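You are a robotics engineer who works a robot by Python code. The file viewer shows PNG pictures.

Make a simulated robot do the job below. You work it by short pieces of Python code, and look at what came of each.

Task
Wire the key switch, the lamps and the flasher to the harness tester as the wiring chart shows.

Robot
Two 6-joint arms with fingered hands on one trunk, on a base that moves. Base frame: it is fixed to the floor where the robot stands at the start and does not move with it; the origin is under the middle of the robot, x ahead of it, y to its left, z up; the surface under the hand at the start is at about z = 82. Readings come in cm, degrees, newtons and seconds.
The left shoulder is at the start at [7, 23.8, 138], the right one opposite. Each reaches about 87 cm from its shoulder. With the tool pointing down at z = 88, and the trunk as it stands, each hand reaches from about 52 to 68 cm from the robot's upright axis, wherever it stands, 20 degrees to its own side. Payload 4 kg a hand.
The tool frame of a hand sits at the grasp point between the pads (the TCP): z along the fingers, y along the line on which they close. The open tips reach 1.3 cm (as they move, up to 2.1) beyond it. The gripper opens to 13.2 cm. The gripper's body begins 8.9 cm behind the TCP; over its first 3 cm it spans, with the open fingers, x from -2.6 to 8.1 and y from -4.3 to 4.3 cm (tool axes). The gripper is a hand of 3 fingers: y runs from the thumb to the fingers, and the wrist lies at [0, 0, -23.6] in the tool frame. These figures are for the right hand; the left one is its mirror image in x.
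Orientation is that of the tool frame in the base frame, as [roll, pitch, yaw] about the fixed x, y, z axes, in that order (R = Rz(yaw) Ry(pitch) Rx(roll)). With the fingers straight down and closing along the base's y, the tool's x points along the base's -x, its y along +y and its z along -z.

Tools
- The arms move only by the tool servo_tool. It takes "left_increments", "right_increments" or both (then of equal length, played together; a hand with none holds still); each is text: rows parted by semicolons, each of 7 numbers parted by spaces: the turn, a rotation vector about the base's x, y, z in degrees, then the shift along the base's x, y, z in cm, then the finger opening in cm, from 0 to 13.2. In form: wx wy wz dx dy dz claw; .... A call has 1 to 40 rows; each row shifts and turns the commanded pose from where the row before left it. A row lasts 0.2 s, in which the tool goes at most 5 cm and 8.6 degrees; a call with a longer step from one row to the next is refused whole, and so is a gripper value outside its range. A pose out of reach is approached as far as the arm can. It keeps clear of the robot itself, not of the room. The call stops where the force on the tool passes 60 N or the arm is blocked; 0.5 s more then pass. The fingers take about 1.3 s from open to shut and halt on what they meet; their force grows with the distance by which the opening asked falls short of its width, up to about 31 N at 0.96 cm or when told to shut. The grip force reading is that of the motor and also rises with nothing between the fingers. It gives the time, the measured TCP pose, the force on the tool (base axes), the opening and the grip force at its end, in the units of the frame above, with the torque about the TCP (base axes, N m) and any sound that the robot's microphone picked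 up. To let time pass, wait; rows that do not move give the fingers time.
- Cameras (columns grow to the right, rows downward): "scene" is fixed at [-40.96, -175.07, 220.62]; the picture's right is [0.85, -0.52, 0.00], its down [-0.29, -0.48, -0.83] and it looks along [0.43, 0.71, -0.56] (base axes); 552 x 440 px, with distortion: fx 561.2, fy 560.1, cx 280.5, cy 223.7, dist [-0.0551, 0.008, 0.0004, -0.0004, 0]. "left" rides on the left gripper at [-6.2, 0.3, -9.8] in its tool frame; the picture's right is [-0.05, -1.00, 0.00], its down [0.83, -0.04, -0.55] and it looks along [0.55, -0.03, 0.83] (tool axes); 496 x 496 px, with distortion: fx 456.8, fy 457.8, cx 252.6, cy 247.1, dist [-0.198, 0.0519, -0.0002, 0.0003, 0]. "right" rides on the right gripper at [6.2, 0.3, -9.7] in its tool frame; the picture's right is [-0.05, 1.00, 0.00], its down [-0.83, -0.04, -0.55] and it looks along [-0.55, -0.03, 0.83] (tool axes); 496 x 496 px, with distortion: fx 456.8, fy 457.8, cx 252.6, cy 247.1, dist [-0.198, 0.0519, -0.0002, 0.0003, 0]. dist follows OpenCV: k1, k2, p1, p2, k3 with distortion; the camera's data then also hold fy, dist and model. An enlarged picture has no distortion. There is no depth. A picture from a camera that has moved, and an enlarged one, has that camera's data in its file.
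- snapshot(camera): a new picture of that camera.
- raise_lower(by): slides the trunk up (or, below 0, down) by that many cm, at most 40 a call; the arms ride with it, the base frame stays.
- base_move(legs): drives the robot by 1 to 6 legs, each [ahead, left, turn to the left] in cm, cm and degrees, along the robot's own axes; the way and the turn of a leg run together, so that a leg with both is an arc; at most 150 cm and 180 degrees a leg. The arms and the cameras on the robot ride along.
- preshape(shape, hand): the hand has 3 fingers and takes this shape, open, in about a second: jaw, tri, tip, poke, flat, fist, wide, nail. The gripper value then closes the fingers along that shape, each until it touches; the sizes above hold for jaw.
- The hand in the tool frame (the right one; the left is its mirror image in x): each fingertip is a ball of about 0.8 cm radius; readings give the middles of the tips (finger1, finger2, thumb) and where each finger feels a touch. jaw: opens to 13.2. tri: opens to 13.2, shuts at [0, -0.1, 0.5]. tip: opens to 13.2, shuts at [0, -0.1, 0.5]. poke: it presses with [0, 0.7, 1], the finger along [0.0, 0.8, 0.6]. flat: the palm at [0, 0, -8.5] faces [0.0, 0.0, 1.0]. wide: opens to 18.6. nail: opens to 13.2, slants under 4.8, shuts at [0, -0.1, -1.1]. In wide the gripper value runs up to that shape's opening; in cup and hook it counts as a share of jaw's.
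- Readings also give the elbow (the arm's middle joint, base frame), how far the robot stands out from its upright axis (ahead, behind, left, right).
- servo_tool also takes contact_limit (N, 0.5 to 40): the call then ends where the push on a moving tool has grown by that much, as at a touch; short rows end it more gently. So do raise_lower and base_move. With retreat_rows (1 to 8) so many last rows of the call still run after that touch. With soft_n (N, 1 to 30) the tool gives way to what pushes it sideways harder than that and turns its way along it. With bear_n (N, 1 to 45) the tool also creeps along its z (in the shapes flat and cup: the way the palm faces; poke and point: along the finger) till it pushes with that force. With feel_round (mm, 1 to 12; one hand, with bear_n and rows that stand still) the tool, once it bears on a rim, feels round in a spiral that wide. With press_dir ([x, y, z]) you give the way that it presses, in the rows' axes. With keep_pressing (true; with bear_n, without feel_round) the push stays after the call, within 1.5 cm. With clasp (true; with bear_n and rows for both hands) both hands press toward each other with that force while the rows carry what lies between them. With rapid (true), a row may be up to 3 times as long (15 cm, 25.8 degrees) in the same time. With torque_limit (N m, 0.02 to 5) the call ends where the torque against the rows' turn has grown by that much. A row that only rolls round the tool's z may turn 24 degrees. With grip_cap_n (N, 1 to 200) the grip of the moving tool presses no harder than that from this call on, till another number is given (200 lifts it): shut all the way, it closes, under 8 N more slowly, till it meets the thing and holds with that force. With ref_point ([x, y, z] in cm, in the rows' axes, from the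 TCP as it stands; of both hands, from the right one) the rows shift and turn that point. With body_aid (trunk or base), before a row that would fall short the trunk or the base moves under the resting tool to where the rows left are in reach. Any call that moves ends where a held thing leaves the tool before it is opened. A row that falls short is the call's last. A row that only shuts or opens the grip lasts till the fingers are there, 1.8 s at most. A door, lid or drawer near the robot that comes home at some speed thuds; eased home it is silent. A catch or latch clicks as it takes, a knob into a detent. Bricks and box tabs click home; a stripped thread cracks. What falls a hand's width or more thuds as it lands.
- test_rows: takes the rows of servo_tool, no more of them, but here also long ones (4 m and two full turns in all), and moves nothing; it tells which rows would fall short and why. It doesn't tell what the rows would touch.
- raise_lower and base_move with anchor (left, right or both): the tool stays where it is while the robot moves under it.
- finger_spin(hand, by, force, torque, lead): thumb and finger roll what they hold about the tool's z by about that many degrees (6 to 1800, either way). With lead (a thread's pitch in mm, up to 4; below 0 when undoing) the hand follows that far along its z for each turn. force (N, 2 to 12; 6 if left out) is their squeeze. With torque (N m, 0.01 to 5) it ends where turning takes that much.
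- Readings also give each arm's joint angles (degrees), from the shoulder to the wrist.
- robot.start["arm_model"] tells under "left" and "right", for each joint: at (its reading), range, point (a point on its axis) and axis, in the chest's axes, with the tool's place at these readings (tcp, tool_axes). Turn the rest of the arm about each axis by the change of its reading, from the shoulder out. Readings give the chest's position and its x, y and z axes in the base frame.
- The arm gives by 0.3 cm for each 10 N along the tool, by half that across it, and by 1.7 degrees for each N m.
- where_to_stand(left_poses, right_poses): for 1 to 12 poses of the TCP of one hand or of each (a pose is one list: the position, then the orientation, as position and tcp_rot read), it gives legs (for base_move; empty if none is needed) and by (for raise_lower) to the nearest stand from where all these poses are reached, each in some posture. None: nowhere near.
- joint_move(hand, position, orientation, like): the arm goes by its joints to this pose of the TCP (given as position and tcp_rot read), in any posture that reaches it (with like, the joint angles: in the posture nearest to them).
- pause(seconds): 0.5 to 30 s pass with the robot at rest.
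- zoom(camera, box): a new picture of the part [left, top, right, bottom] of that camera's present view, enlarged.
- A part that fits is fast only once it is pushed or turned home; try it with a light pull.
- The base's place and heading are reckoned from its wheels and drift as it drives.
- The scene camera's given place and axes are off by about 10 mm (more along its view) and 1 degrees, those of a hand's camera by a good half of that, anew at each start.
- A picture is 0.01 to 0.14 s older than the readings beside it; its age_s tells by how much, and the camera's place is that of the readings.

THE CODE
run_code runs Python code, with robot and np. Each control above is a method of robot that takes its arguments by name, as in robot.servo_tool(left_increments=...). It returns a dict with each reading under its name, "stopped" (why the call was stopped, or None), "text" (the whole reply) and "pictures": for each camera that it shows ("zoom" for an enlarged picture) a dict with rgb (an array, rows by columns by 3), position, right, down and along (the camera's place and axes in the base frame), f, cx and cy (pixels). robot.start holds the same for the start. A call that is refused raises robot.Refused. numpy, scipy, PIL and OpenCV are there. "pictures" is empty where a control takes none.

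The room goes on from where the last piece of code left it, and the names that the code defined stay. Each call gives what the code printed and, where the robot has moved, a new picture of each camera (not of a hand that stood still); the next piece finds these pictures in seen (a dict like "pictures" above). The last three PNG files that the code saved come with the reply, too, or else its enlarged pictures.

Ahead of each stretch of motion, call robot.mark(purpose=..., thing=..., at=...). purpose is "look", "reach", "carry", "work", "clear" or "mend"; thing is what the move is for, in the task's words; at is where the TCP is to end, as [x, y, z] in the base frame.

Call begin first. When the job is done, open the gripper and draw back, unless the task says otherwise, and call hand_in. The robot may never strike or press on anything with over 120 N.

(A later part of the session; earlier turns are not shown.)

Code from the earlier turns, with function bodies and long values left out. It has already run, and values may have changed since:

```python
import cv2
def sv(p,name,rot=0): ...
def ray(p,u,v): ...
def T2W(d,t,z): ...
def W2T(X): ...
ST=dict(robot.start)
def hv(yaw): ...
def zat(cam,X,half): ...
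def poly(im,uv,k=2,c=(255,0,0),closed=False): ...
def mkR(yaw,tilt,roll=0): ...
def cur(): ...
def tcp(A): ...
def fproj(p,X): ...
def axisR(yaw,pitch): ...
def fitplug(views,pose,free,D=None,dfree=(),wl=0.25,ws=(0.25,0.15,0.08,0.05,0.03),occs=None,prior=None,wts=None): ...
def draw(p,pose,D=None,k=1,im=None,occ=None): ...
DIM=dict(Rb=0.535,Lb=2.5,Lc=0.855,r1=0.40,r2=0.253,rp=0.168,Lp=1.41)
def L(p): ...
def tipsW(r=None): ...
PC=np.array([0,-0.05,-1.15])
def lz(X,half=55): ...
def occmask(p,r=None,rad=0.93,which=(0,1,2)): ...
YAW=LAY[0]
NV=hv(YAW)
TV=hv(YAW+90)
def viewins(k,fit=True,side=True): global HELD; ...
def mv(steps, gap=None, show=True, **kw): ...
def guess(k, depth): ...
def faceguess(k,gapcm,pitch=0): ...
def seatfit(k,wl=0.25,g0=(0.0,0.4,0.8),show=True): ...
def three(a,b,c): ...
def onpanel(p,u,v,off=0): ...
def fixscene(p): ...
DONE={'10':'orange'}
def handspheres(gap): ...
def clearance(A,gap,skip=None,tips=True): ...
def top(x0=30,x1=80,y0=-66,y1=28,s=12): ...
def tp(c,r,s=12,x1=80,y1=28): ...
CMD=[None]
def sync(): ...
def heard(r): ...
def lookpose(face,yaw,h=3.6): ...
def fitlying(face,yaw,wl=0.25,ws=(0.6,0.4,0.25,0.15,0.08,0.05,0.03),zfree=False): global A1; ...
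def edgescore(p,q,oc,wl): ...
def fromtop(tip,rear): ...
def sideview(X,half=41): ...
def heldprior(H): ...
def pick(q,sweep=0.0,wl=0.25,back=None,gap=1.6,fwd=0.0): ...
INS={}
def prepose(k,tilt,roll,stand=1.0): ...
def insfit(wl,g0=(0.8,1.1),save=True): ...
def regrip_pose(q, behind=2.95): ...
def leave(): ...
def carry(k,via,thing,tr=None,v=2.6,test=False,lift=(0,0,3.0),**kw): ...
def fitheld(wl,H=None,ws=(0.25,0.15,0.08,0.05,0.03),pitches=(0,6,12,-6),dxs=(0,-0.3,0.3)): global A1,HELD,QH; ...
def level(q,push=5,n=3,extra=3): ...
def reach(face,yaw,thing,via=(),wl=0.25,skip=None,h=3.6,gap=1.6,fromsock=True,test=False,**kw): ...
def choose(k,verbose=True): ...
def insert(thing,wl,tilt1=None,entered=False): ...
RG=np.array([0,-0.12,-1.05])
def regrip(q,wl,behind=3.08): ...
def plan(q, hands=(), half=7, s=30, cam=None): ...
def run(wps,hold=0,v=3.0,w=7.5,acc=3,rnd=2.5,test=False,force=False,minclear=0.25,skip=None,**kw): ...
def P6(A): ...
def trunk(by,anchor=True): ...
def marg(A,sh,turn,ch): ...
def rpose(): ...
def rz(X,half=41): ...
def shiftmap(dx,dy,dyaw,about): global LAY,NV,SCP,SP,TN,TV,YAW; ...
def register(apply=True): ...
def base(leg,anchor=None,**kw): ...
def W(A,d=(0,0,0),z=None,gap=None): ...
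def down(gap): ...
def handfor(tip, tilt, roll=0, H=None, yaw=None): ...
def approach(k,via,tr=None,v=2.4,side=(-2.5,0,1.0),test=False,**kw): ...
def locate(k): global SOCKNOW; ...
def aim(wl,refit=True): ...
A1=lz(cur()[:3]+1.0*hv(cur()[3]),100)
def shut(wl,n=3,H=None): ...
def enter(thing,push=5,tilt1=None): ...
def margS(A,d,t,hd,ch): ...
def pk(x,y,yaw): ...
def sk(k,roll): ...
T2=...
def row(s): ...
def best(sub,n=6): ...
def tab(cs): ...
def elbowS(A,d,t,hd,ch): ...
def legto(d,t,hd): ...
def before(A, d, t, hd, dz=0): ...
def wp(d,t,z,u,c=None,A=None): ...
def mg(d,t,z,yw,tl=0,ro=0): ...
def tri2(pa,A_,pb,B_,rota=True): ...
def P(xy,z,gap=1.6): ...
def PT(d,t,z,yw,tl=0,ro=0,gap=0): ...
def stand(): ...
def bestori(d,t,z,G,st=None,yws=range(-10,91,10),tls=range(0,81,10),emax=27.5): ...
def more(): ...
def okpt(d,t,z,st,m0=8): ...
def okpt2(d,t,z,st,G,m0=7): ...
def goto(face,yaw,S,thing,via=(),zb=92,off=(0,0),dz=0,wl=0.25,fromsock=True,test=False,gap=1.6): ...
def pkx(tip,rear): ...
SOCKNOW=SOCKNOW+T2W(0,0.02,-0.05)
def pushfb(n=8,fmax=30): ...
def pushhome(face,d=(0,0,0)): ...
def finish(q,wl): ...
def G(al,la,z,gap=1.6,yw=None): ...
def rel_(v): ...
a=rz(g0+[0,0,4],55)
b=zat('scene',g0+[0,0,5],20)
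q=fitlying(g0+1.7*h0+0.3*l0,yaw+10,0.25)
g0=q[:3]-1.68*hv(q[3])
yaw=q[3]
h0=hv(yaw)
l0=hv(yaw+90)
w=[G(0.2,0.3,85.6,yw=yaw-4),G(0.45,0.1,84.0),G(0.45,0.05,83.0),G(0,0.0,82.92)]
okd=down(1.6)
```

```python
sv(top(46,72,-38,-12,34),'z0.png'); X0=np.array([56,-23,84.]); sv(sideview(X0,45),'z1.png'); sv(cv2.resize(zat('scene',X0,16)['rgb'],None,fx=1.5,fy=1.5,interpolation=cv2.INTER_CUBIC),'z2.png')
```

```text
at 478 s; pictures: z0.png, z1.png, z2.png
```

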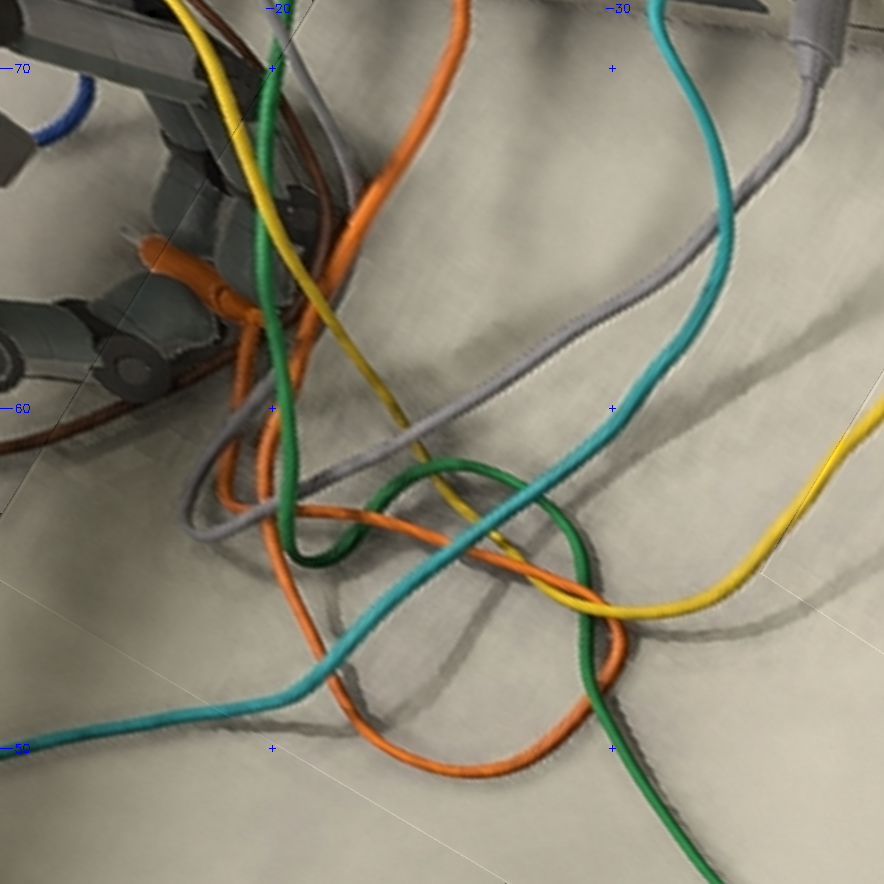

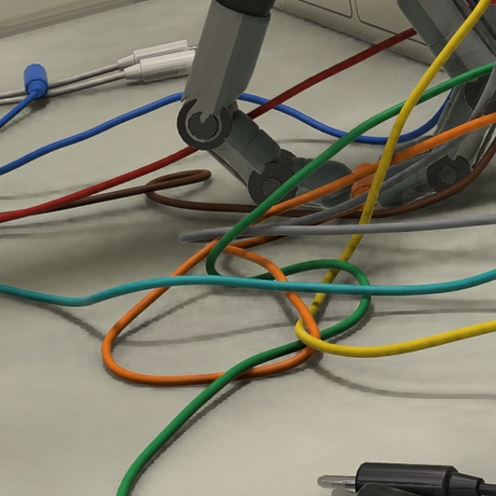

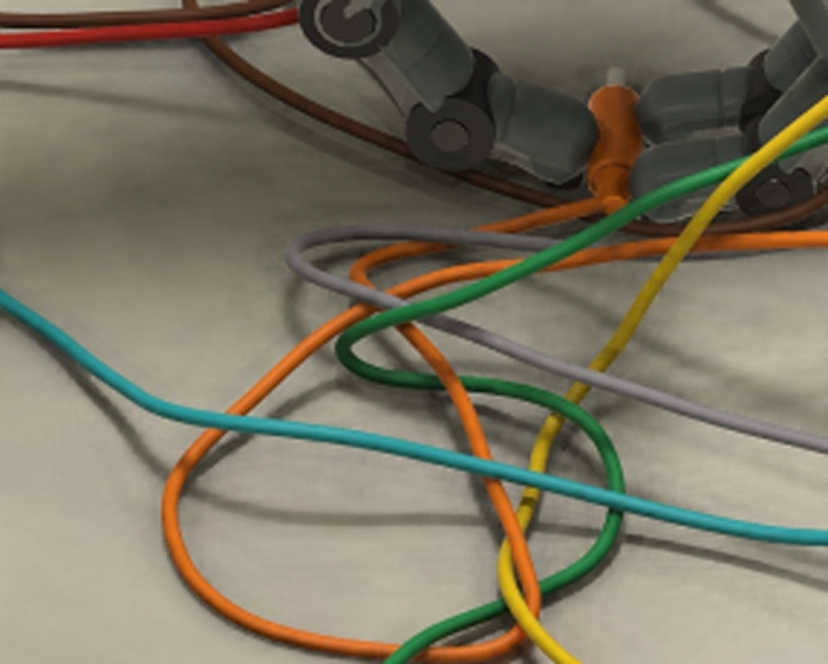

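```python
tr=choose('LEFT'); A=prepose('LEFT',*tr); c=CMD[0].copy()
PL=[np.r_[c[:3]+[0,0,3.5],c[3:],0],G(-1.2,2.2,91,gap=0),PT(57,-10,96,35,0),PT(58,-21,97,10,3)]
Q=run(PL,v=2.0,acc=3,test=True)
robot.mark(purpose='carry',thing='orange lead, second plug, to flasher LEFT',at=list(tcp(A).round(1)))
A[2]-=0.3; INS.update(k='LEFT',tilt=tr[0],roll=tr[1])
PL+=[np.r_[A[:3]+T2W(-3.5,0,1.2),A[3:],0],np.r_[A,0]]
run(PL,v=2.0,acc=3,grip_cap_n=9,hold=1)
print(aim(0.25)); sv(top(),'z1.png')
```

```text
LEFT (13, 12, {'panel': 0.67, 'lamp': 0.52, 'plug': 2.1})
rows 17 margin (7.1, (11, array([  17.,    7.,   92.,    6., -108.,  -35.]))) {'panel': 4.08, 'lamp': 12.97, 'plug': 1.3} every row is in reach
rows 27 margin (-99.0, (24, None)) {'panel': 1.87, 'lamp': 1.14, 'plug': 1.3} left hand would fall short: row 25, 26 (row 25: the arm is stretched; short by 0.3 cm and 0.0 degrees; the last pose is in reach with the trunk moved by -5.0 cm; with body_aid the robot looks for a place from which the rows are in reach)
Traceback (most recent call last):
  File "code173", line 7, in <module>
    run(PL,v=2.0,acc=3,grip_cap_n=9,hold=1)
    ~~~^^^^^^^^^^^^^^^^^^^^^^^^^^^^^^^^^^^^
  File "code79", line 9, in run
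    if bad and not force: raise RuntimeError('path not clear')
                          ^^^^^^^^^^^^^^^^^^^^^^^^^^^^^^^^^^^^
RuntimeError: path not clear
at 478 s; pictures: scene
```

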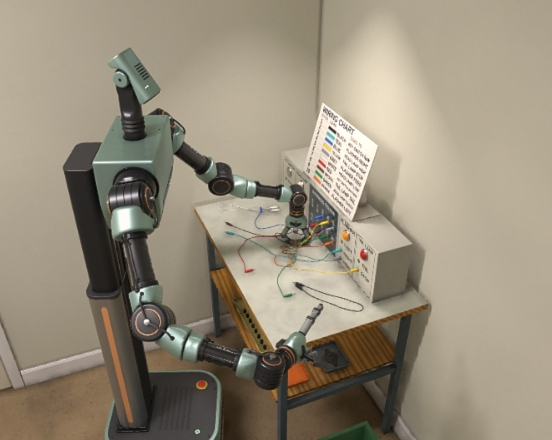

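```python
st=stand()
def opt(k,tilt,roll,chs):
    A=handfor(SP[k]+0.5*NV,tilt,roll); B=np.r_[SP[k]-2.3*NV+[0,0,0.3],A[3],tilt+3,roll]; C=np.r_[SP[k]-1.6*NV,A[3],23,roll]; C0=np.r_[SP[k]-2.8*NV,A[3],23,roll]
    c1=clearance(A,0.7,k); c2=clearance(B,1.25,k); c3=clearance(C0,0.5,k)
    print(tilt,roll,{n:round(float(min(c1[n],c2[n],c3[n])),2) for n in c1},[[round(margS(X,*st[:3],ch)) for X in (A,B,C)] for ch in chs])
for tilt in (13,17):
    for roll in (0,6,12): opt('LEFT',tilt,roll,(141,138,135))
tab([st[:3]+(138,),st[:3]+(136,)])
```

```text
13 0 {'panel': 0.24, 'lamp': -0.46, 'plug': 1.14} [[-99, 0, 12], [1, 13, 12], [14, 13, 12]]
13 6 {'panel': 0.31, 'lamp': -0.26, 'plug': 1.64} [[-99, -99, 6], [-99, 6, 9], [5, 10, 9]]
13 12 {'panel': 0.37, 'lamp': -0.03, 'plug': 1.91} [[-99, -99, -99], [-99, -99, 7], [-99, 7, 6]]
17 0 {'panel': 0.48, 'lamp': -0.13, 'plug': 1.09} [[-99, 13, 12], [13, 12, 12], [13, 12, 12]]
17 6 {'panel': 0.48, 'lamp': 0.09, 'plug': 1.54} [[-99, 5, 6], [5, 9, 9], [10, 9, 9]]
17 12 {'panel': 0.47, 'lamp': 0.31, 'plug': 1.62} [[-99, -99, -99], [-99, 7, 7], [7, 6, 6]]
                         green  black brown1 brown2  teal1  teal2 white1 white2    red  blue1 orange  EARTH    LOW   HIGH    RUN BATTER      1      3      6      8  RIGHT   LEFT   TAIL      7      2
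(np.float64(-0.18265323580267712), np.float64(-23.10981691393185), -29.6, 138)   -19     -7     -5     -5     17      7    -99    -99     10     19     23     19     31     34    -99      9     34     33     25     29     11     11    -99     28     33
(np.float64(-0.18265323580267712), np.float64(-23.10981691393185), -29.6, 136)   -20     -8    -99    -99     10     -4    -99    -99      6     26     19     26     35     33    -99     16     31     30     31     34     14     10    -99     33     30
at 478 s; pictures: none, as the robot has not moved
```

```python
tr=(17,8); A=prepose('LEFT',*tr); INS.update(k='LEFT',tilt=tr[0],roll=tr[1])
robot.mark(purpose='carry',thing='orange lead, second plug, to flasher LEFT',at=list(tcp(A).round(1))); A[2]-=0.3
PL=[np.r_[c[:3]+[0,0,3.5],c[3:],0],G(-1.2,2.2,91,gap=0),PT(57,-10,96,35,0),PT(59,-21,97,10,4),np.r_[A[:3]+T2W(-4.5,0,1.2),A[3:],0]]
run(PL,v=2.0,acc=3,grip_cap_n=9)
trunk(-5.5)
run([np.r_[A,0]],v=1.6,acc=2,hold=1)
print(aim(0.25)); sv(top(),'z1.png')
```

```text
t 483.2 23 rows err [-0.07  0.07 -0.19 -0.05  0.17  0.03] F [0.3, -0.4, 0.3] gap 0.62 stop None [] []
trunk [-2.78, -23.02, 135.76] None [ 62.11 -38.07  93.94 -12.76  17.17   7.93] [26.74, -84.22, 101.55]
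t 486.4 7 rows err [ 0.15 -0.1   0.05 -0.14  0.08  0.13] F [0.1, 1.0, -0.3] gap 0.62 stop None [] []
held [ 1.61 -0.17 -0.96] yaw/pitch in hand [5.71 1.24] scores [(0.96, 1), (0.96, 1), (0.96, 0), (0.96, 1)]
sockets ['LEFT'] 0.92 off model [0.   0.25 0.17] tip rel [-0.74 -0.26 -0.21] plug yaw/pitch -1.0 18.9 gap 0.62
True
at 486 s; pictures: scene, right, left, z0.png, z1.png
```

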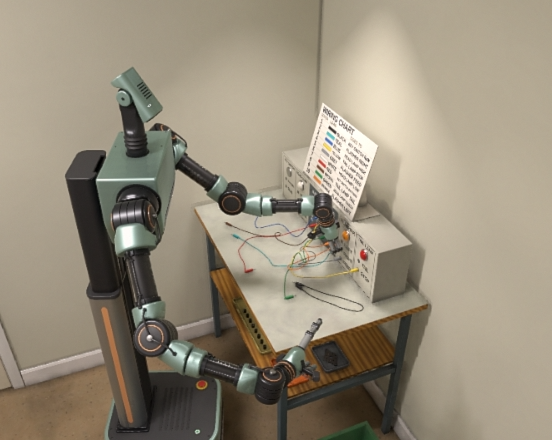

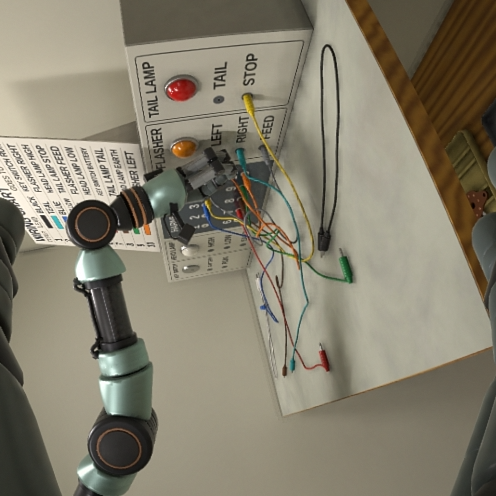

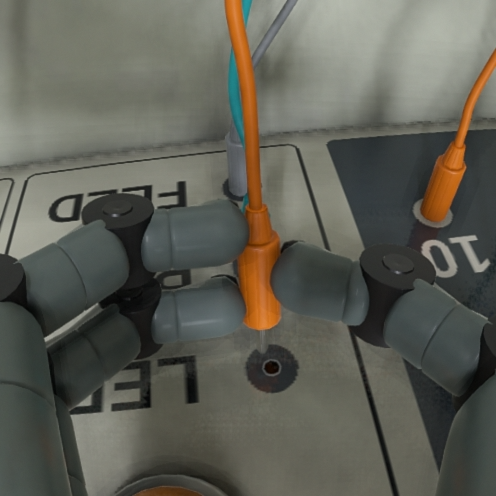

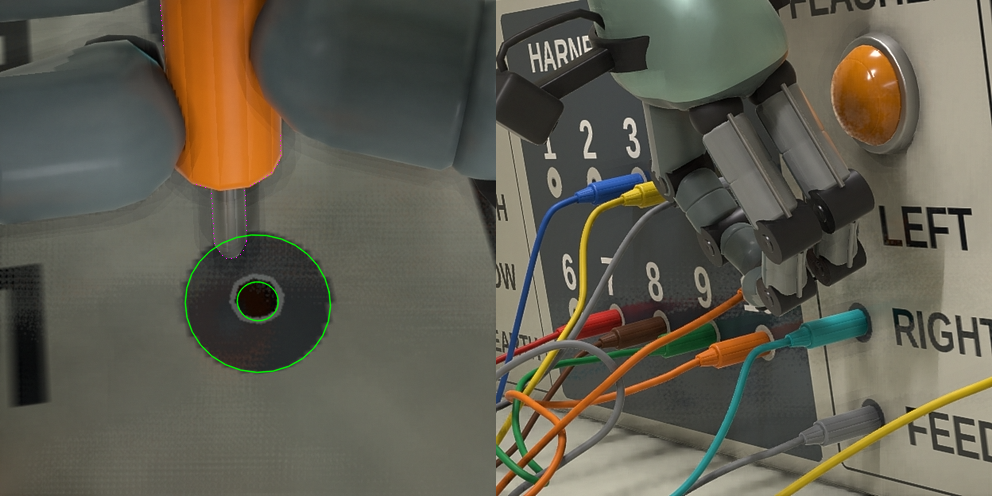

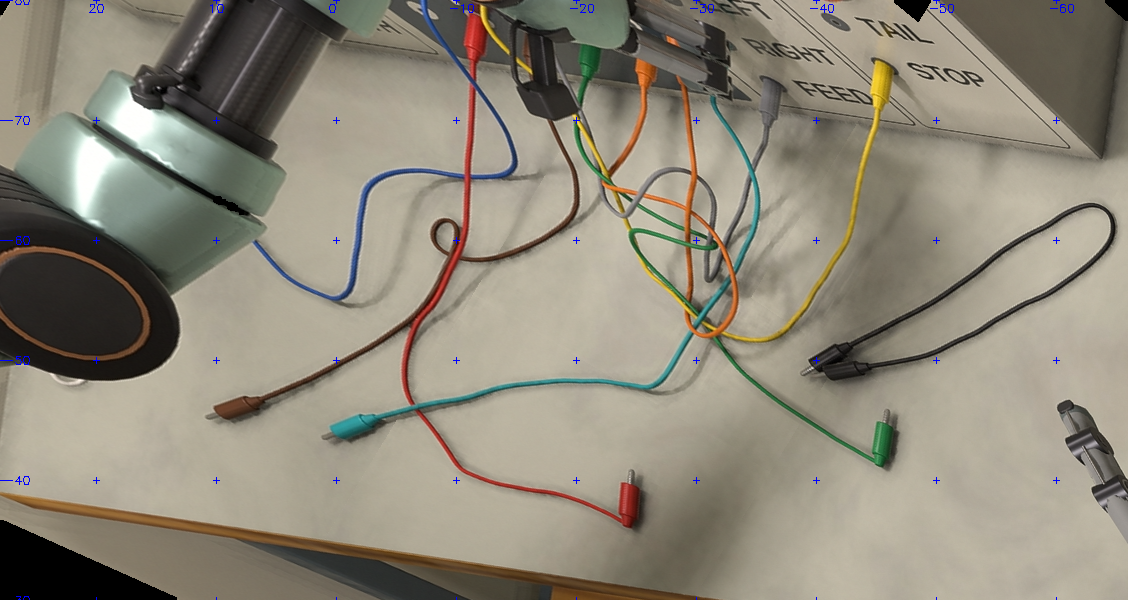

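```python
print(insert('orange plug into flasher LEFT',0.25,tilt1=15))
```

```text
mouth F [-1.26  0.32  0.1 ] t 490.2 moved [ 0.55 -0.01  1.  ] ytr [-13.64  17.78   8.  ] F [-2.81  1.91 -0.6 ] gap 0.48 gf 7.6 stop None []
face rel [-1.06  0.17 -0.3 ] yaw/pitch -3.2 7.9 score 0.89
t 492.2 moved [ 0.44 -0.35  0.56] ytr [-13.7   17.88   8.09] F [-0.75 -1.73  0.9 ] gap 0.03 gf 8.1 stop stopped in row 5 (left hand): the held thing left the tool; the commanded pose is now the measured one []
face rel [-1.58 -0.13  0.02] yaw/pitch 4.2 -0.3 score 0.33
LOOK [-0.   -0.01  0.01]
False
at 492 s; pictures: scene, left, z0.png
```

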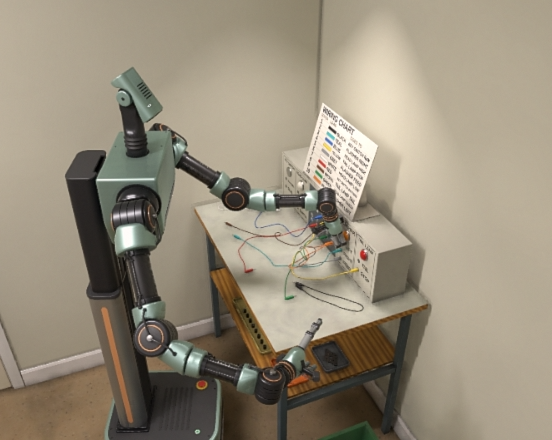

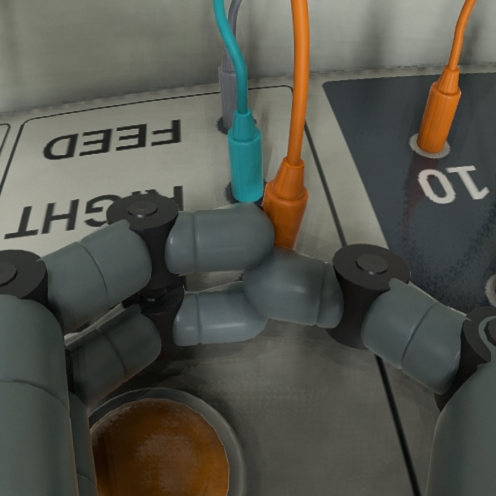

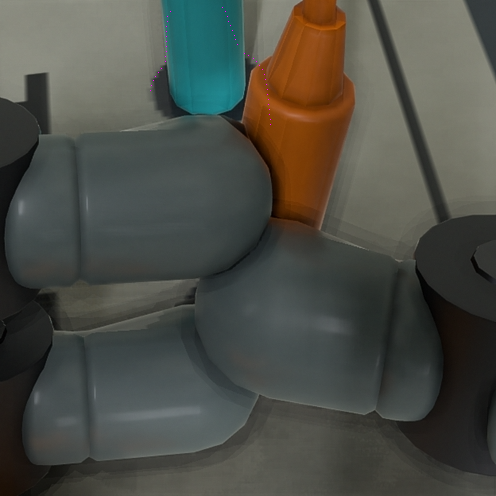

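```python
sv(sideview(SP['LEFT']-1.5*NV,41),'z0.png'); sv(zat('scene',SP['LEFT']-1.5*NV,14)['rgb'],'z1.png'); print(W2T(cur()[:3]-SOCKNOW),cur())
```

```text
[-1.89 -0.18  0.76] [ 68.62 -39.17  94.52 -13.7   17.88   8.09]
at 492 s; pictures: z0.png, z1.png
```

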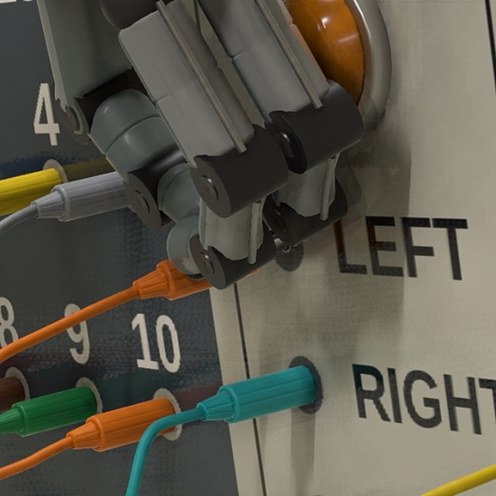

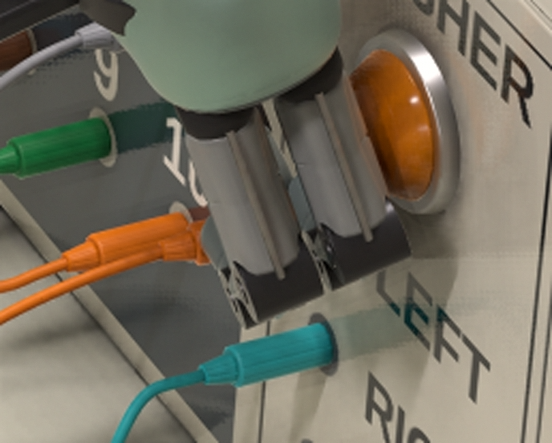

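```python
robot.mark(purpose='mend',thing='orange plug in flasher LEFT',at=list((SP['LEFT']-3*NV-[0,0,1]).round(1)))
mv([(0,0,0),(-0.5,0.25,0.0,1.5),(-0.6,0.25,0,1.5),(0,0,0)],gap=1.7)
def insfit2(wl,cands):
    a1=lz(SOCKNOW-1.8*NV,100); oc=occmask(a1,rad=0.95); res=[]; D=dict(DIM)
    pri=lambda q:np.r_[W2T(q[:3]+axisR(*q[3:5])[:,0]*(-(q[:3]-SOCKNOW)@NV)-SOCKNOW)[1:]/0.12,(q[3]-YAW)/15,q[4]/15]
    for gp,yw,pt in cands:
        D['Lp']=max(gp+0.1,0.3); ax=axisR(YAW+yw,pt)[:,0]
        try: q,_,e=fitplug([a1],np.r_[SOCKNOW-gp*ax,YAW+yw,pt],[0,1,2,3,4],D=D,occs=[oc],ws=(0.3,0.2,0.12,0.08,0.05,0.03),prior=pri,wl=wl); res.append((edgescore(a1,q,oc,wl),q))
        except Exception as ex: pass
    res.sort(key=lambda a:-a[0])
    for s,q in res[:4]: print('face rel',W2T(q[:3]-SOCKNOW),'yaw/pitch',round(q[3]-YAW,1),round(q[4],1),'score',round(s,2))
    s,q=res[0]; sv(np.hstack([draw(a1,q,occ=oc),sideview(SP[INS['k']]-1.5*NV,41)]),'z0.png'); return q
q=insfit2(0.25,[(g_,y_,p_) for g_ in (0.9,1.2) for y_ in (0,-10) for p_ in (5,15)])
```

```text
t 494.0 moved [-1.09  0.54 -0.14] ytr [-13.75  21.11   7.94] F [-0.28 -0.85  0.2 ] gap 1.6 gf 0.0 stop None []
face rel [-1.02  0.12 -0.47] yaw/pitch -4.4 9.4 score 0.92
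face rel [-1.02  0.12 -0.47] yaw/pitch -4.4 9.3 score 0.91
face rel [-1.02  0.12 -0.47] yaw/pitch -4.4 9.3 score 0.91
face rel [-1.02  0.12 -0.47] yaw/pitch -4.4 9.3 score 0.91
at 494 s; pictures: scene, left, z0.png
```

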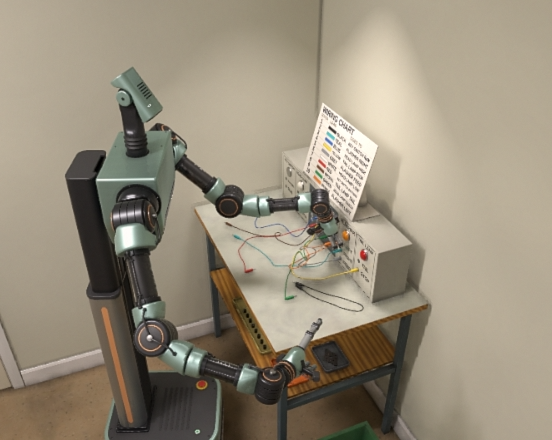

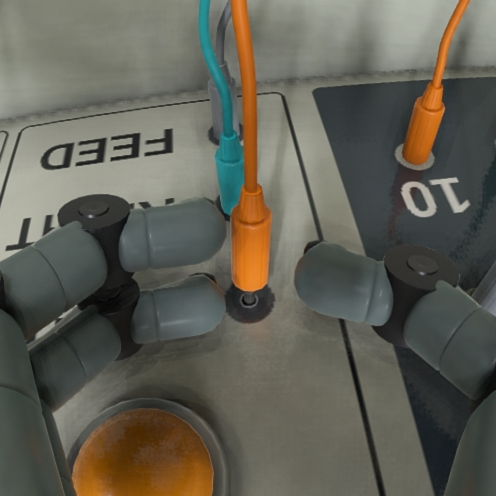

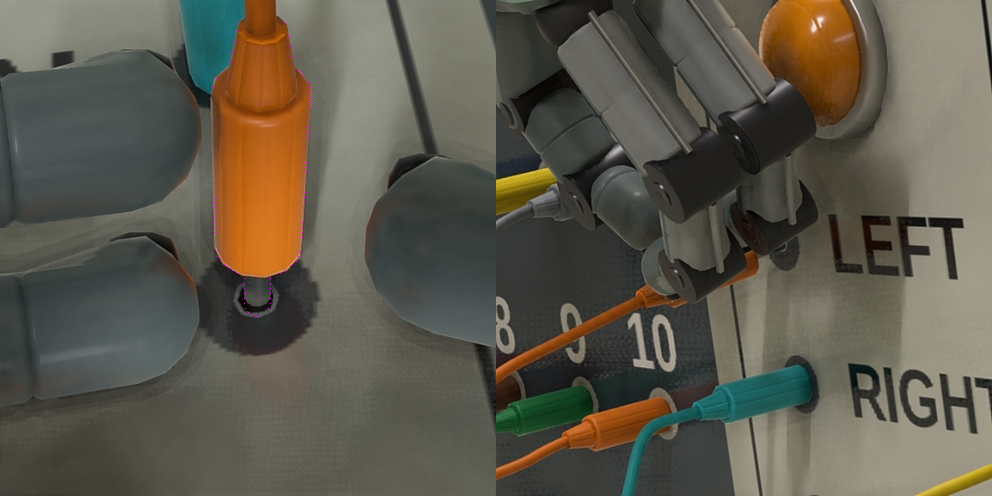

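```python
a=rz(SP['LEFT']-1.5*NV,41); a1=lz(SOCKNOW-1.8*NV,100)
def tri1(pa,uva,pb,uvb):
    o,d=ray(pa,*uva); o2,d2=ray(pb,*uvb); t=np.linalg.lstsq(np.c_[d,-d2],o2-o,rcond=None)[0]; X=o+t[0]*d; Y=o2+t[1]*d2; return (X+Y)/2,np.linalg.norm(X-Y)
f=lambda c,r:(r,495-c)
for nm,ul,ur in (('cord exit',(262,33),(640-496,297)),('hole',(256,298),(784-496,250))):
    X,e=tri1(a1,ul,a,f(*ur)); print(nm,W2T(X-SOCKNOW),W2T(X-SP['LEFT']),round(e,2))
o,d=ray(a1,256,298); X=o+d*((SP['LEFT']-o)@NV)/(d@NV); print('hole on panel plane',W2T(X-SP['LEFT']))
im=draw(a,q); 
for k in ('LEFT','RIGHT'): poly(im,fproj(a,np.array([SP[k]+0.78*(np.cos(t)*TV+np.sin(t)*np.array([0,0,1])) for t in np.linspace(0,6.3,30)])),1,(0,255,0))
sv(cv2.resize(np.ascontiguousarray(np.rot90(im,-1)),None,fx=1.8,fy=1.8),'z0.png'); print(W2T(cur()[:3]-SP['LEFT']))
```

```text
cord exit [-4.38  0.35 -0.84] [-4.38  0.6  -0.67] 0.09
hole [ 0.21  0.04 -0.42] [ 0.22  0.29 -0.25] 0.08
hole on panel plane [ 0.    0.28 -0.09]
[-2.97  0.6   0.79]
at 494 s; pictures: z0.png
```

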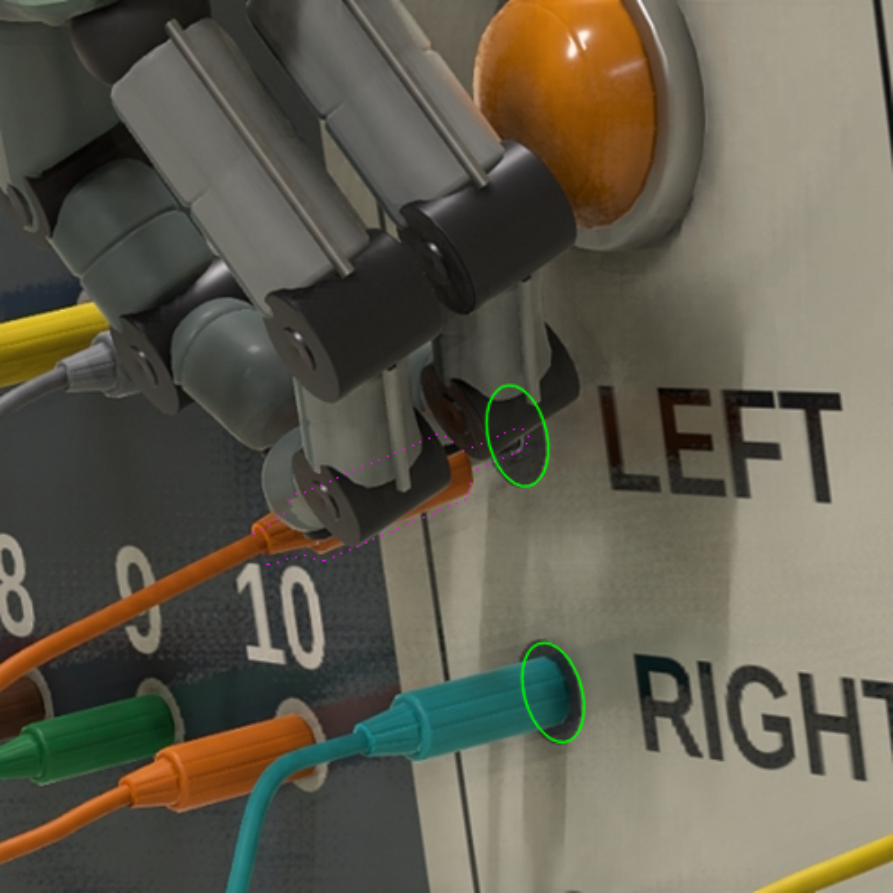

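```python
SOCKNOW=SP['LEFT']+T2W(0,0.28,-0.09); print(RG,PC)
c=cur(); ang=np.array([c[3],23,6]); R=mkR(*ang)
Xr=SP['LEFT']+T2W(-4.1,0.57,-0.6); tgt=np.r_[Xr-R@(RG-PC),ang]; print(W2T(tgt[:3]-c[:3]),margS(tgt,*stand()),clearance(tgt,1.25,'LEFT'))
sync(); run([np.r_[c[:3]+T2W(-0.9,0,-0.3),(c[3:]+ang)/2,1.6],np.r_[tgt,1.3]],v=0.6,acc=2,rnd=0.3,hold=1,skip='LEFT')
q2=insfit2(0.25,[(1.05,-4,6),(1.2,-4,10)])
c=cur(); print('todo',W2T(q2[:3]-3.08*axisR(*q2[3:5])[:,0]-(c[:3]+mkR(*c[3:])@(RG-PC))))
```

```text
[ 0.   -0.12 -1.05] [ 0.   -0.05 -1.15]
[-1.17 -0.1  -1.31] 7.5275642206024855 {'panel': np.float64(2.3819281150943086), 'lamp': np.float64(2.3353400115991336), 'plug': np.float64(1.5007039752077835)}
t 495.4 7 rows err [-0.1   0.09  0.11  0.16 -0.36  0.28] F [-0.1, -0.7, 0.2] gap 1.34 stop None [] []
face rel [-1.04  0.23 -0.15] yaw/pitch -4.4 8.8 score 0.94
face rel [-0.95  0.22 -0.16] yaw/pitch -4.6 10.1 score 0.93
todo [ 0.15  0.09 -0.22]
at 496 s; pictures: scene, left, z0.png
```

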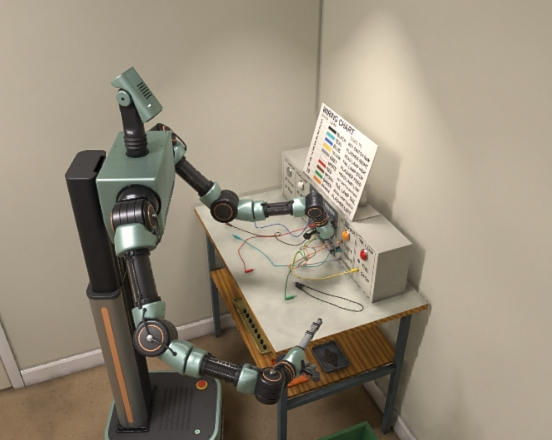

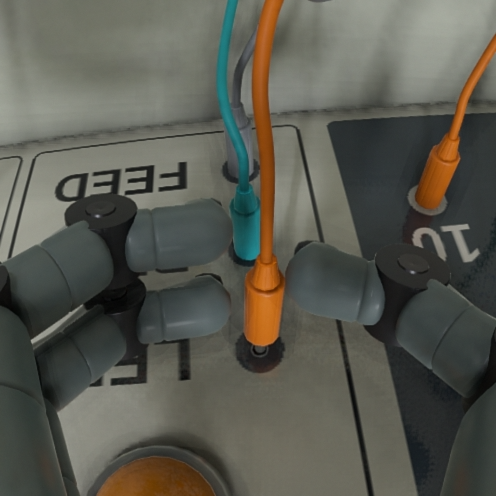

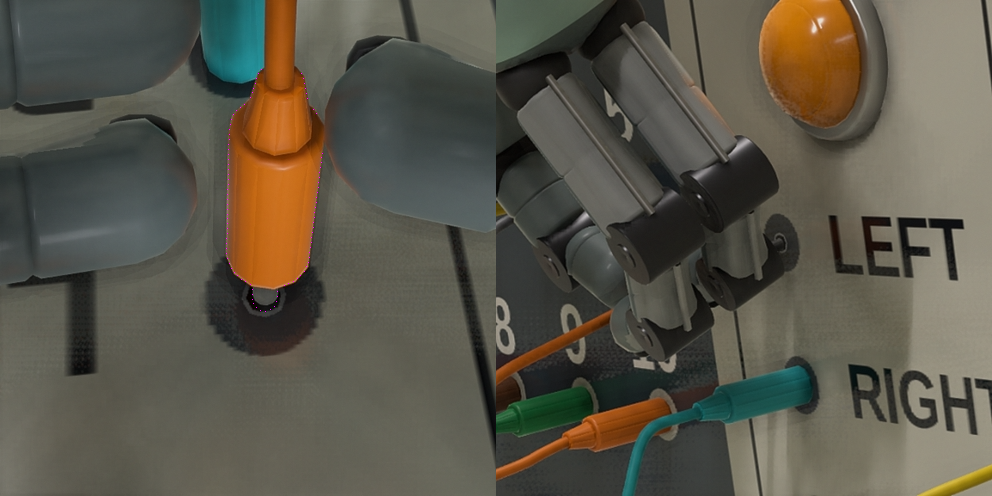

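```python
mv([(0.1,0.09,-0.15),(0,0,0)],show=False); mv([(0,0,0)],gap=0,grip_cap_n=7)
robot.mark(purpose='work',thing='orange plug into flasher LEFT',at=list((SP['LEFT']-2.4*NV-[0,0,1]).round(1)))
r=mv([(0.15,-0.12,0.2),(0.2,-0.12,0.2),(0.25,-0.08,0.15),(0.25,0,0.05),(0,0,0),(0,0,0)]); print(W2T(r['left_mean force']),W2T(tipsW()[2]-SOCKNOW),heard(r))
q2=insfit2(0.25,[(0.9,-1,2),(0.6,0,0),(1.05,-4,6)])
```

```text
t 497.3 moved [0.   0.   0.01] ytr [-13.59  22.64   6.28] F [-0.05  1.    0.5 ] gap 0.16 gf 7.4 stop None []
t 498.8 moved [ 0.5  -0.24  0.46] ytr [-13.69  22.43   6.1 ] F [-7.45  1.11 -1.5 ] gap 0.04 gf 7.4 stop None []
[-5.8   1.15 -0.62] [-3.5   1.09  0.22] []
face rel [-0.47  0.04 -0.  ] yaw/pitch -1.4 0.9 score 0.85
face rel [-0.48  0.04  0.  ] yaw/pitch -1.4 0.5 score 0.82
face rel [-0.51  0.04  0.01] yaw/pitch -1.1 -0.5 score 0.8
at 499 s; pictures: scene, left, z0.png
```

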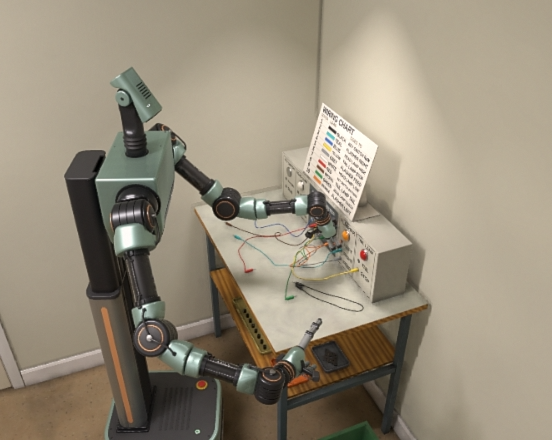

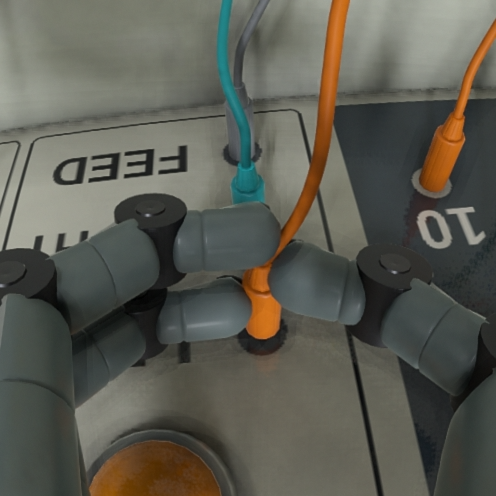

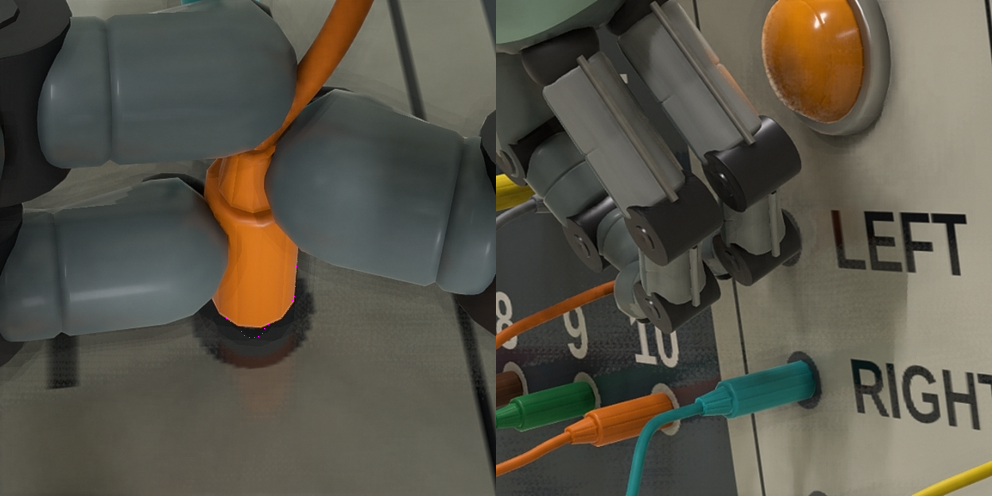

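```python
def pushon(steps=(0.7,0.45,0.35,0.35,0.3)):
    F=W2T(np.array(ST['left_mean force']))
    for i,dd in enumerate(steps):
        dz=np.clip(0.07*F[2],-0.3,0.55)+np.clip(0.14+0.05*F[2],0,0.3)*dd; dt=np.clip(0.04*F[1],-0.15,0.15); n=int(np.ceil(dd/0.28))
        r=mv([(dd/n,dt/n,dz/n)]*n+[(0,0,0)]*2,show=False); h=heard(r); F=W2T(np.array(r['left_mean force'])); th=W2T(tipsW()[2]-SOCKNOW)
        print(' push',i,'F',F,'thumb',th,'gap',r['left_finger_gap'],h)
        if any('snap' in x for x in h): DONE[INS['k']]=INS['colour']; sv(top(),'z0.png'); return True
        if -F[0]>27 or th[0]>-2.7 or r['stopped']: break
    return False
print(pushon())
```

```text
push 0 F [-8.88  1.17  0.14] thumb [-2.98  1.06  0.3 ] gap 0.04 ['heard: snap']
True
at 500 s; pictures: scene, left, z0.png
```

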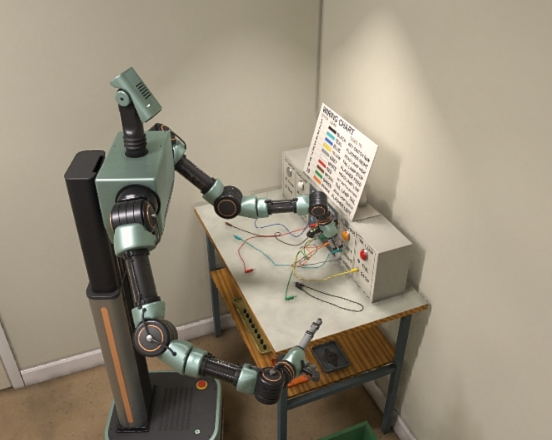

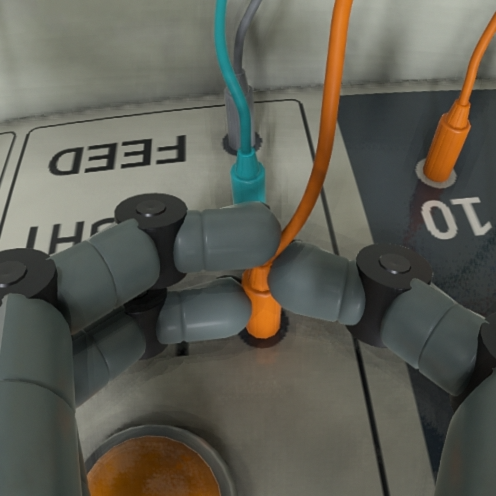

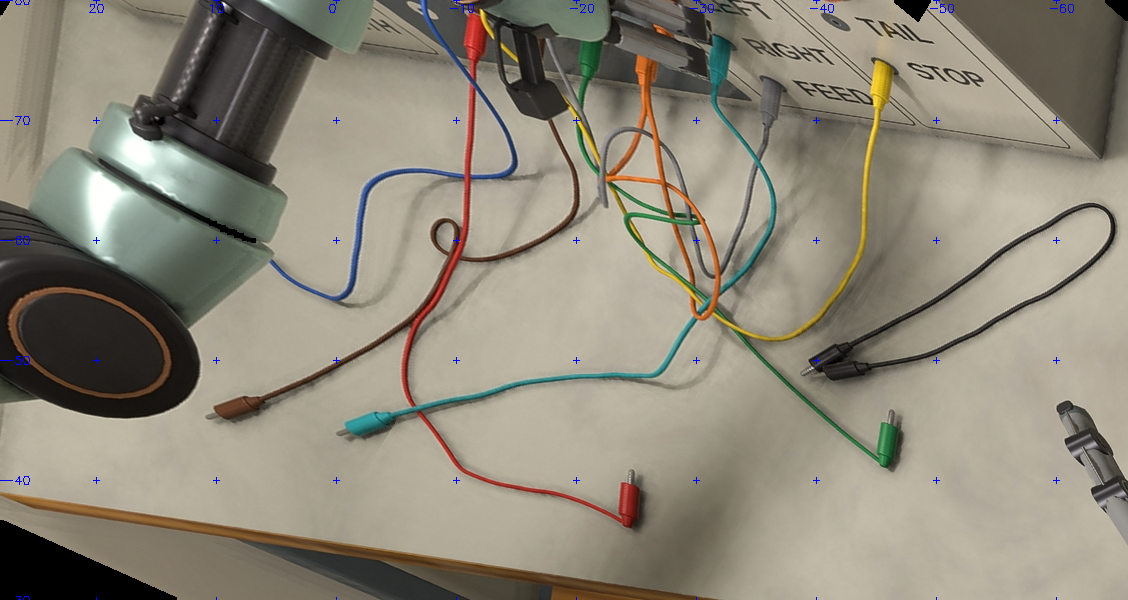

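```python
T2['teal2']=pkx((337,434),(394,416)); T2['teal1']=T2['teal2']; T2['brown1']=pkx((207,417),(265,401)); T2['brown2']=T2['brown1']
T2['red']=pkx((631,469),(627,527)); T2['green']=pkx((892,409),(886,467)); T2['white1']=pkx((233,94),(213,150)); T2['white2']=pkx((264,104),(236,157))
T2['black']=pkx((802,374),(855,344))+pkx((812,367),(872,369)); T2['blue1']=pkx((171,180),(229,203))
print({k:T2[k][0].round(1) for k in ('teal2','brown1','red','green','white1','white2','black','blue1')})
keys=list(T2); RES=[]
for hd in (-48,-45,-42,-39,-36):
    rel_=np.radians(abs(hd-YAW)); ext=23.5*(np.cos(rel_)+np.sin(rel_))
    for d in (-3,-2,-1,0):
        if d+ext>32.3 or d+ext<29.5: continue
        for t in (-24,-22,-20,-18,-16,-14,-12):
            for ch in (132,134,135.7,138):
                RES.append(((d,t,hd,ch),row((d,t,hd,ch))))
sub=['green','black','white1','white2','blue1','red','EARTH','LOW','HIGH','RUN','BATTERY','1','6']
tab([stand()]+[s for s,m in sorted(RES,key=lambda a:-a[1][[keys.index(k) for k in sub]].min())[:8]])
sub=['green','black','white1','white2','blue1','EARTH','LOW','HIGH','1','6']
tab([s for s,m in sorted(RES,key=lambda a:-a[1][[keys.index(k) for k in sub]].min())[:5]])
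```

```text
{'teal2': array([ 44.8,  -3.2,  82.8, 107.5,   0. ,   0. ]), 'brown1': array([ 46.1,   7.6,  82.8, 105.4,   0. ,   0. ]), 'red': array([ 37.7, -24.4,  82.8,  -3.9,   0. ,   0. ]), 'green': array([ 42.7, -46. ,  82.8,  -5.9,   0. ,   0. ]), 'white1': array([ 69.1,   9.7,  82.8, -19.7,   0. ,   0. ]), 'white2': array([ 68.4,   7.5,  82.8, -27.8,   0. ,   0. ]), 'black': array([ 50.5, -41.7,  82.8, 119.5,   0. ,   0. ]), 'blue1': array([63.8, 10.6, 82.8, 68.4,  0. ,  0. ])}
                         green  black brown1 brown2  teal1  teal2 white1 white2    red  blue1 orange  EARTH    LOW   HIGH    RUN BATTER      1      3      6      8  RIGHT   LEFT   TAIL      7      2
(np.float64(-0.18265323580267712), np.float64(-23.10981691393185), -29.6, 135.67)   -22     -8    -99    -99     23     23    -99     -6      0     25     19     27     36     32     -5     17     30     29     31     35     14     10    -99     34     30
(-3, -16, -48, 138)          4     17    -99    -99    -99    -99      4     14     10      1     24     23     16      8     11      1     19     33     28     38     25     30    -99     33     26
(-3, -14, -48, 138)          2     15    -99    -99     -3     -3     13     15     10      2     24     24     18     10     11      1     22     36     30     40     19     25    -99     35     29
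(-3, -18, -45, 135.7)        1     14    -99    -99    -99    -99      8     15      6      1     20     22     16      8     11      2     20     34     28     39     29     31    -99     33     27
(-3, -12, -48, 138)          0     12    -99    -99      9      9     16     17     10      4     23     26     20     13     11      1     25     38     32     39     10     18    -99     38     32
(-1, -20, -45, 138)          0     15    -99    -99    -99    -99      3     14     11      1     23     22     15      6     11      2     17     31     27     37     35     30    -99     32     24
(-2, -18, -45, 138)         -0     13    -99    -99    -99    -99      2     15     10      5     23     25     18     11     13      4     21     35     30     40     28     31    -99     35     28
(-3, -16, -45, 138)         -1     12    -99    -99      3      3     -1     14     10      8     23     27     22     15     15      7     25     37     33     37     17     23    -99     37     32
(-3, -16, -45, 135.7)       -1     12    -99    -99    -99    -99     15     16      5      2     20     24     18     11     11      1     23     35     30     41     24     28    -99     35     30
                         green  black brown1 brown2  teal1  teal2 white1 white2    red  blue1 orange  EARTH    LOW   HIGH    RUN BATTER      1      3      6      8  RIGHT   LEFT   TAIL      7      2
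(-3, -14, -48, 138)          2     15    -99    -99     -3     -3     13     15     10      2     24     24     18     10     11      1     22     36     30     40     19     25    -99     35     29
(-3, -16, -48, 138)          4     17    -99    -99    -99    -99      4     14     10      1     24     23     16      8     11      1     19     33     28     38     25     30    -99     33     26
(-3, -18, -45, 135.7)        1     14    -99    -99    -99    -99      8     15      6      1     20     22     16      8     11      2     20     34     28     39     29     31    -99     33     27
(-3, -12, -48, 138)          0     12    -99    -99      9      9     16     17     10      4     23     26     20     13     11      1     25     38     32     39     10     18    -99     38     32
(-1, -20, -45, 138)          0     15    -99    -99    -99    -99      3     14     11      1     23     22     15      6     11      2     17     31     27     37     35     30    -99     32     24
at 500 s; pictures: none, as the robot has not moved
```

```python
face,yaw=fromtop((337,434),(394,416)); INS['colour']='teal'
via=[(60,-20,96,0.2),(50,-4,92,0.7)]
Q=reach(face,yaw,'t',via=via,test=True)
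q=reach(face,yaw,'teal lead, second plug',via=via,wl=0.25)
X0=np.array([58,-29,85.]); sv(cv2.resize(zat('scene',X0,20)['rgb'],None,fx=1.5,fy=1.5,interpolation=cv2.INTER_CUBIC),'z1.png'); sv(sideview(X0+[0,0,2],55),'z2.png')
```

```text
rows 24 margin (-0.4, (13, array([   9.,   11.,  106.,    3., -115.,   -8.]))) {'panel': 1.21, 'lamp': 1.05, 'plug': 1.85} every row is in reach
t 505.0 25 rows err [0.09 0.09 0.1  0.17 0.4  0.  ] F [0.2, -0.3, 0.0] gap 1.47 stop None [] []
lying [ 44.45  -1.49  82.54 109.9    0.  ] score 0.65 free fit [ 44.55  -1.77  82.96 109.81  -1.45] 1.0
at 505 s; pictures: scene, left, z0.png, z1.png, z2.png
```

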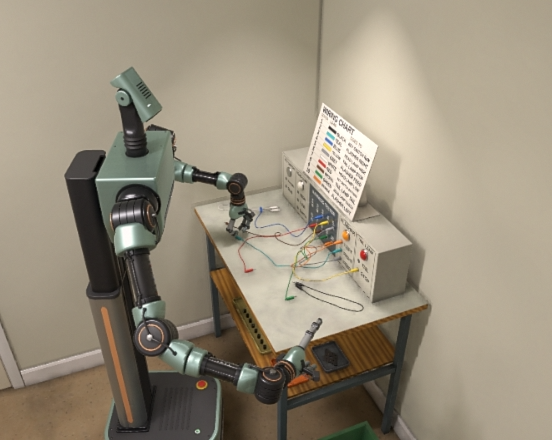

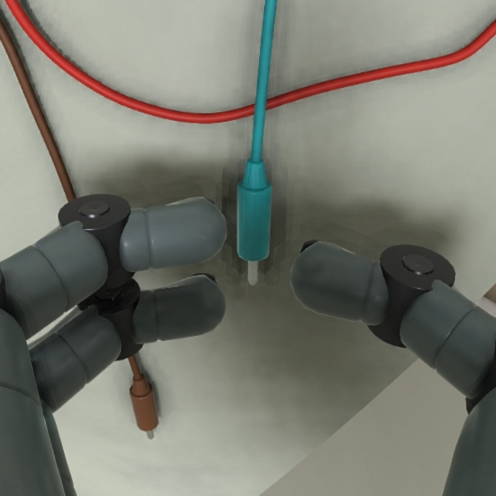

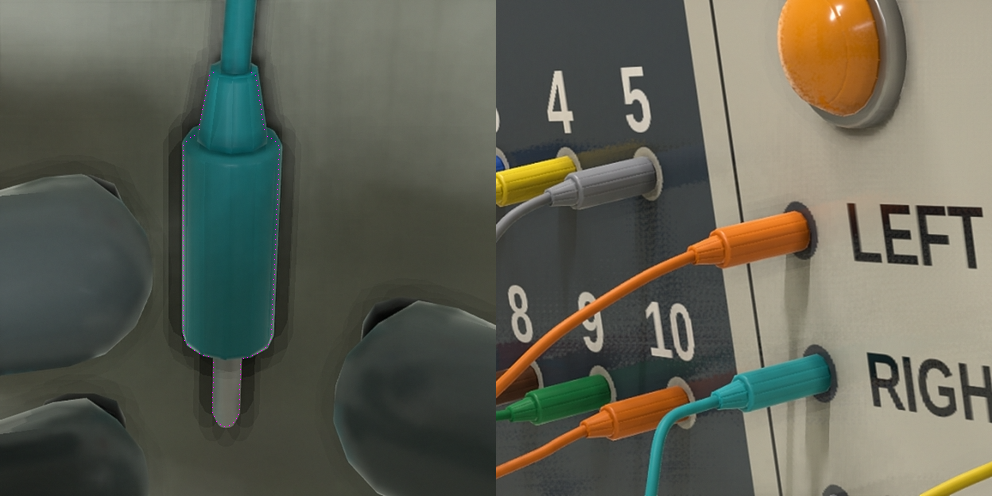

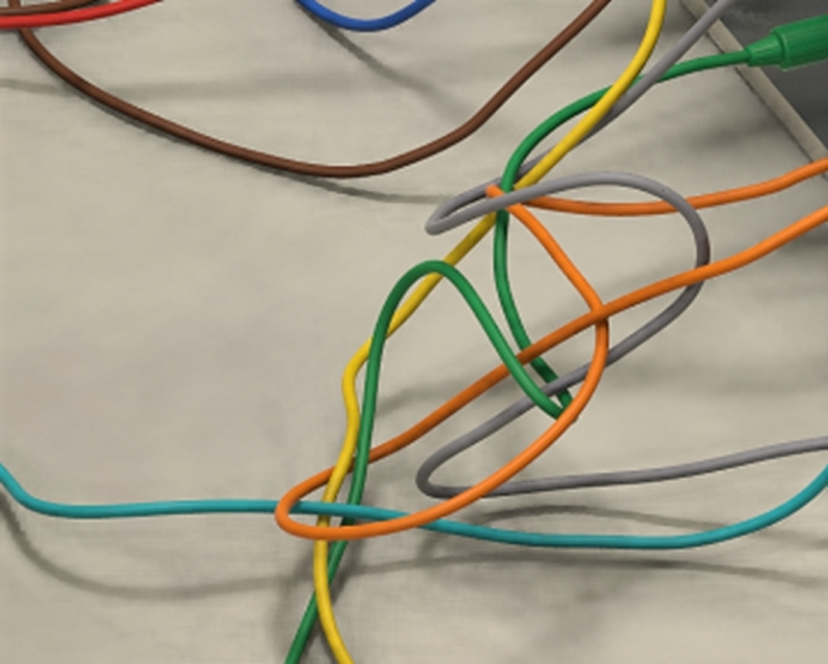

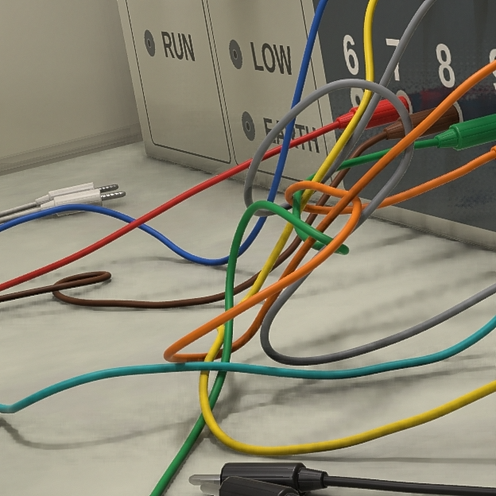

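```python
print(pick(q,0,0.25,back=1.85))
```

```text
t 507.3 7 rows err [-0.17 -0.01 -0.09 -0.4   0.3  -0.3 ] F [0.0, -0.1, 0.0] gap 1.47 stop None [] []
down: tips z [82.74 82.78 82.83] touch [[-1.23, 1.48, -0.31], None, [0.03, -1.63, -0.27]] F [-0.7, 0.9, 4.0]
shut: gap 0.78 gf 5.1 [[-1.19, 1.11, -1.13], [1.22, 1.11, -1.08], [0.01, -1.2, -1.3]]
held [ 1.62 -0.17 -1.13] yaw/pitch in hand [ 5.35 -0.37] scores [(1.0, 0), (1.0, -1), (1.0, 0), (0.61, -2)]
True
at 509 s; pictures: scene, left, z0.png
```

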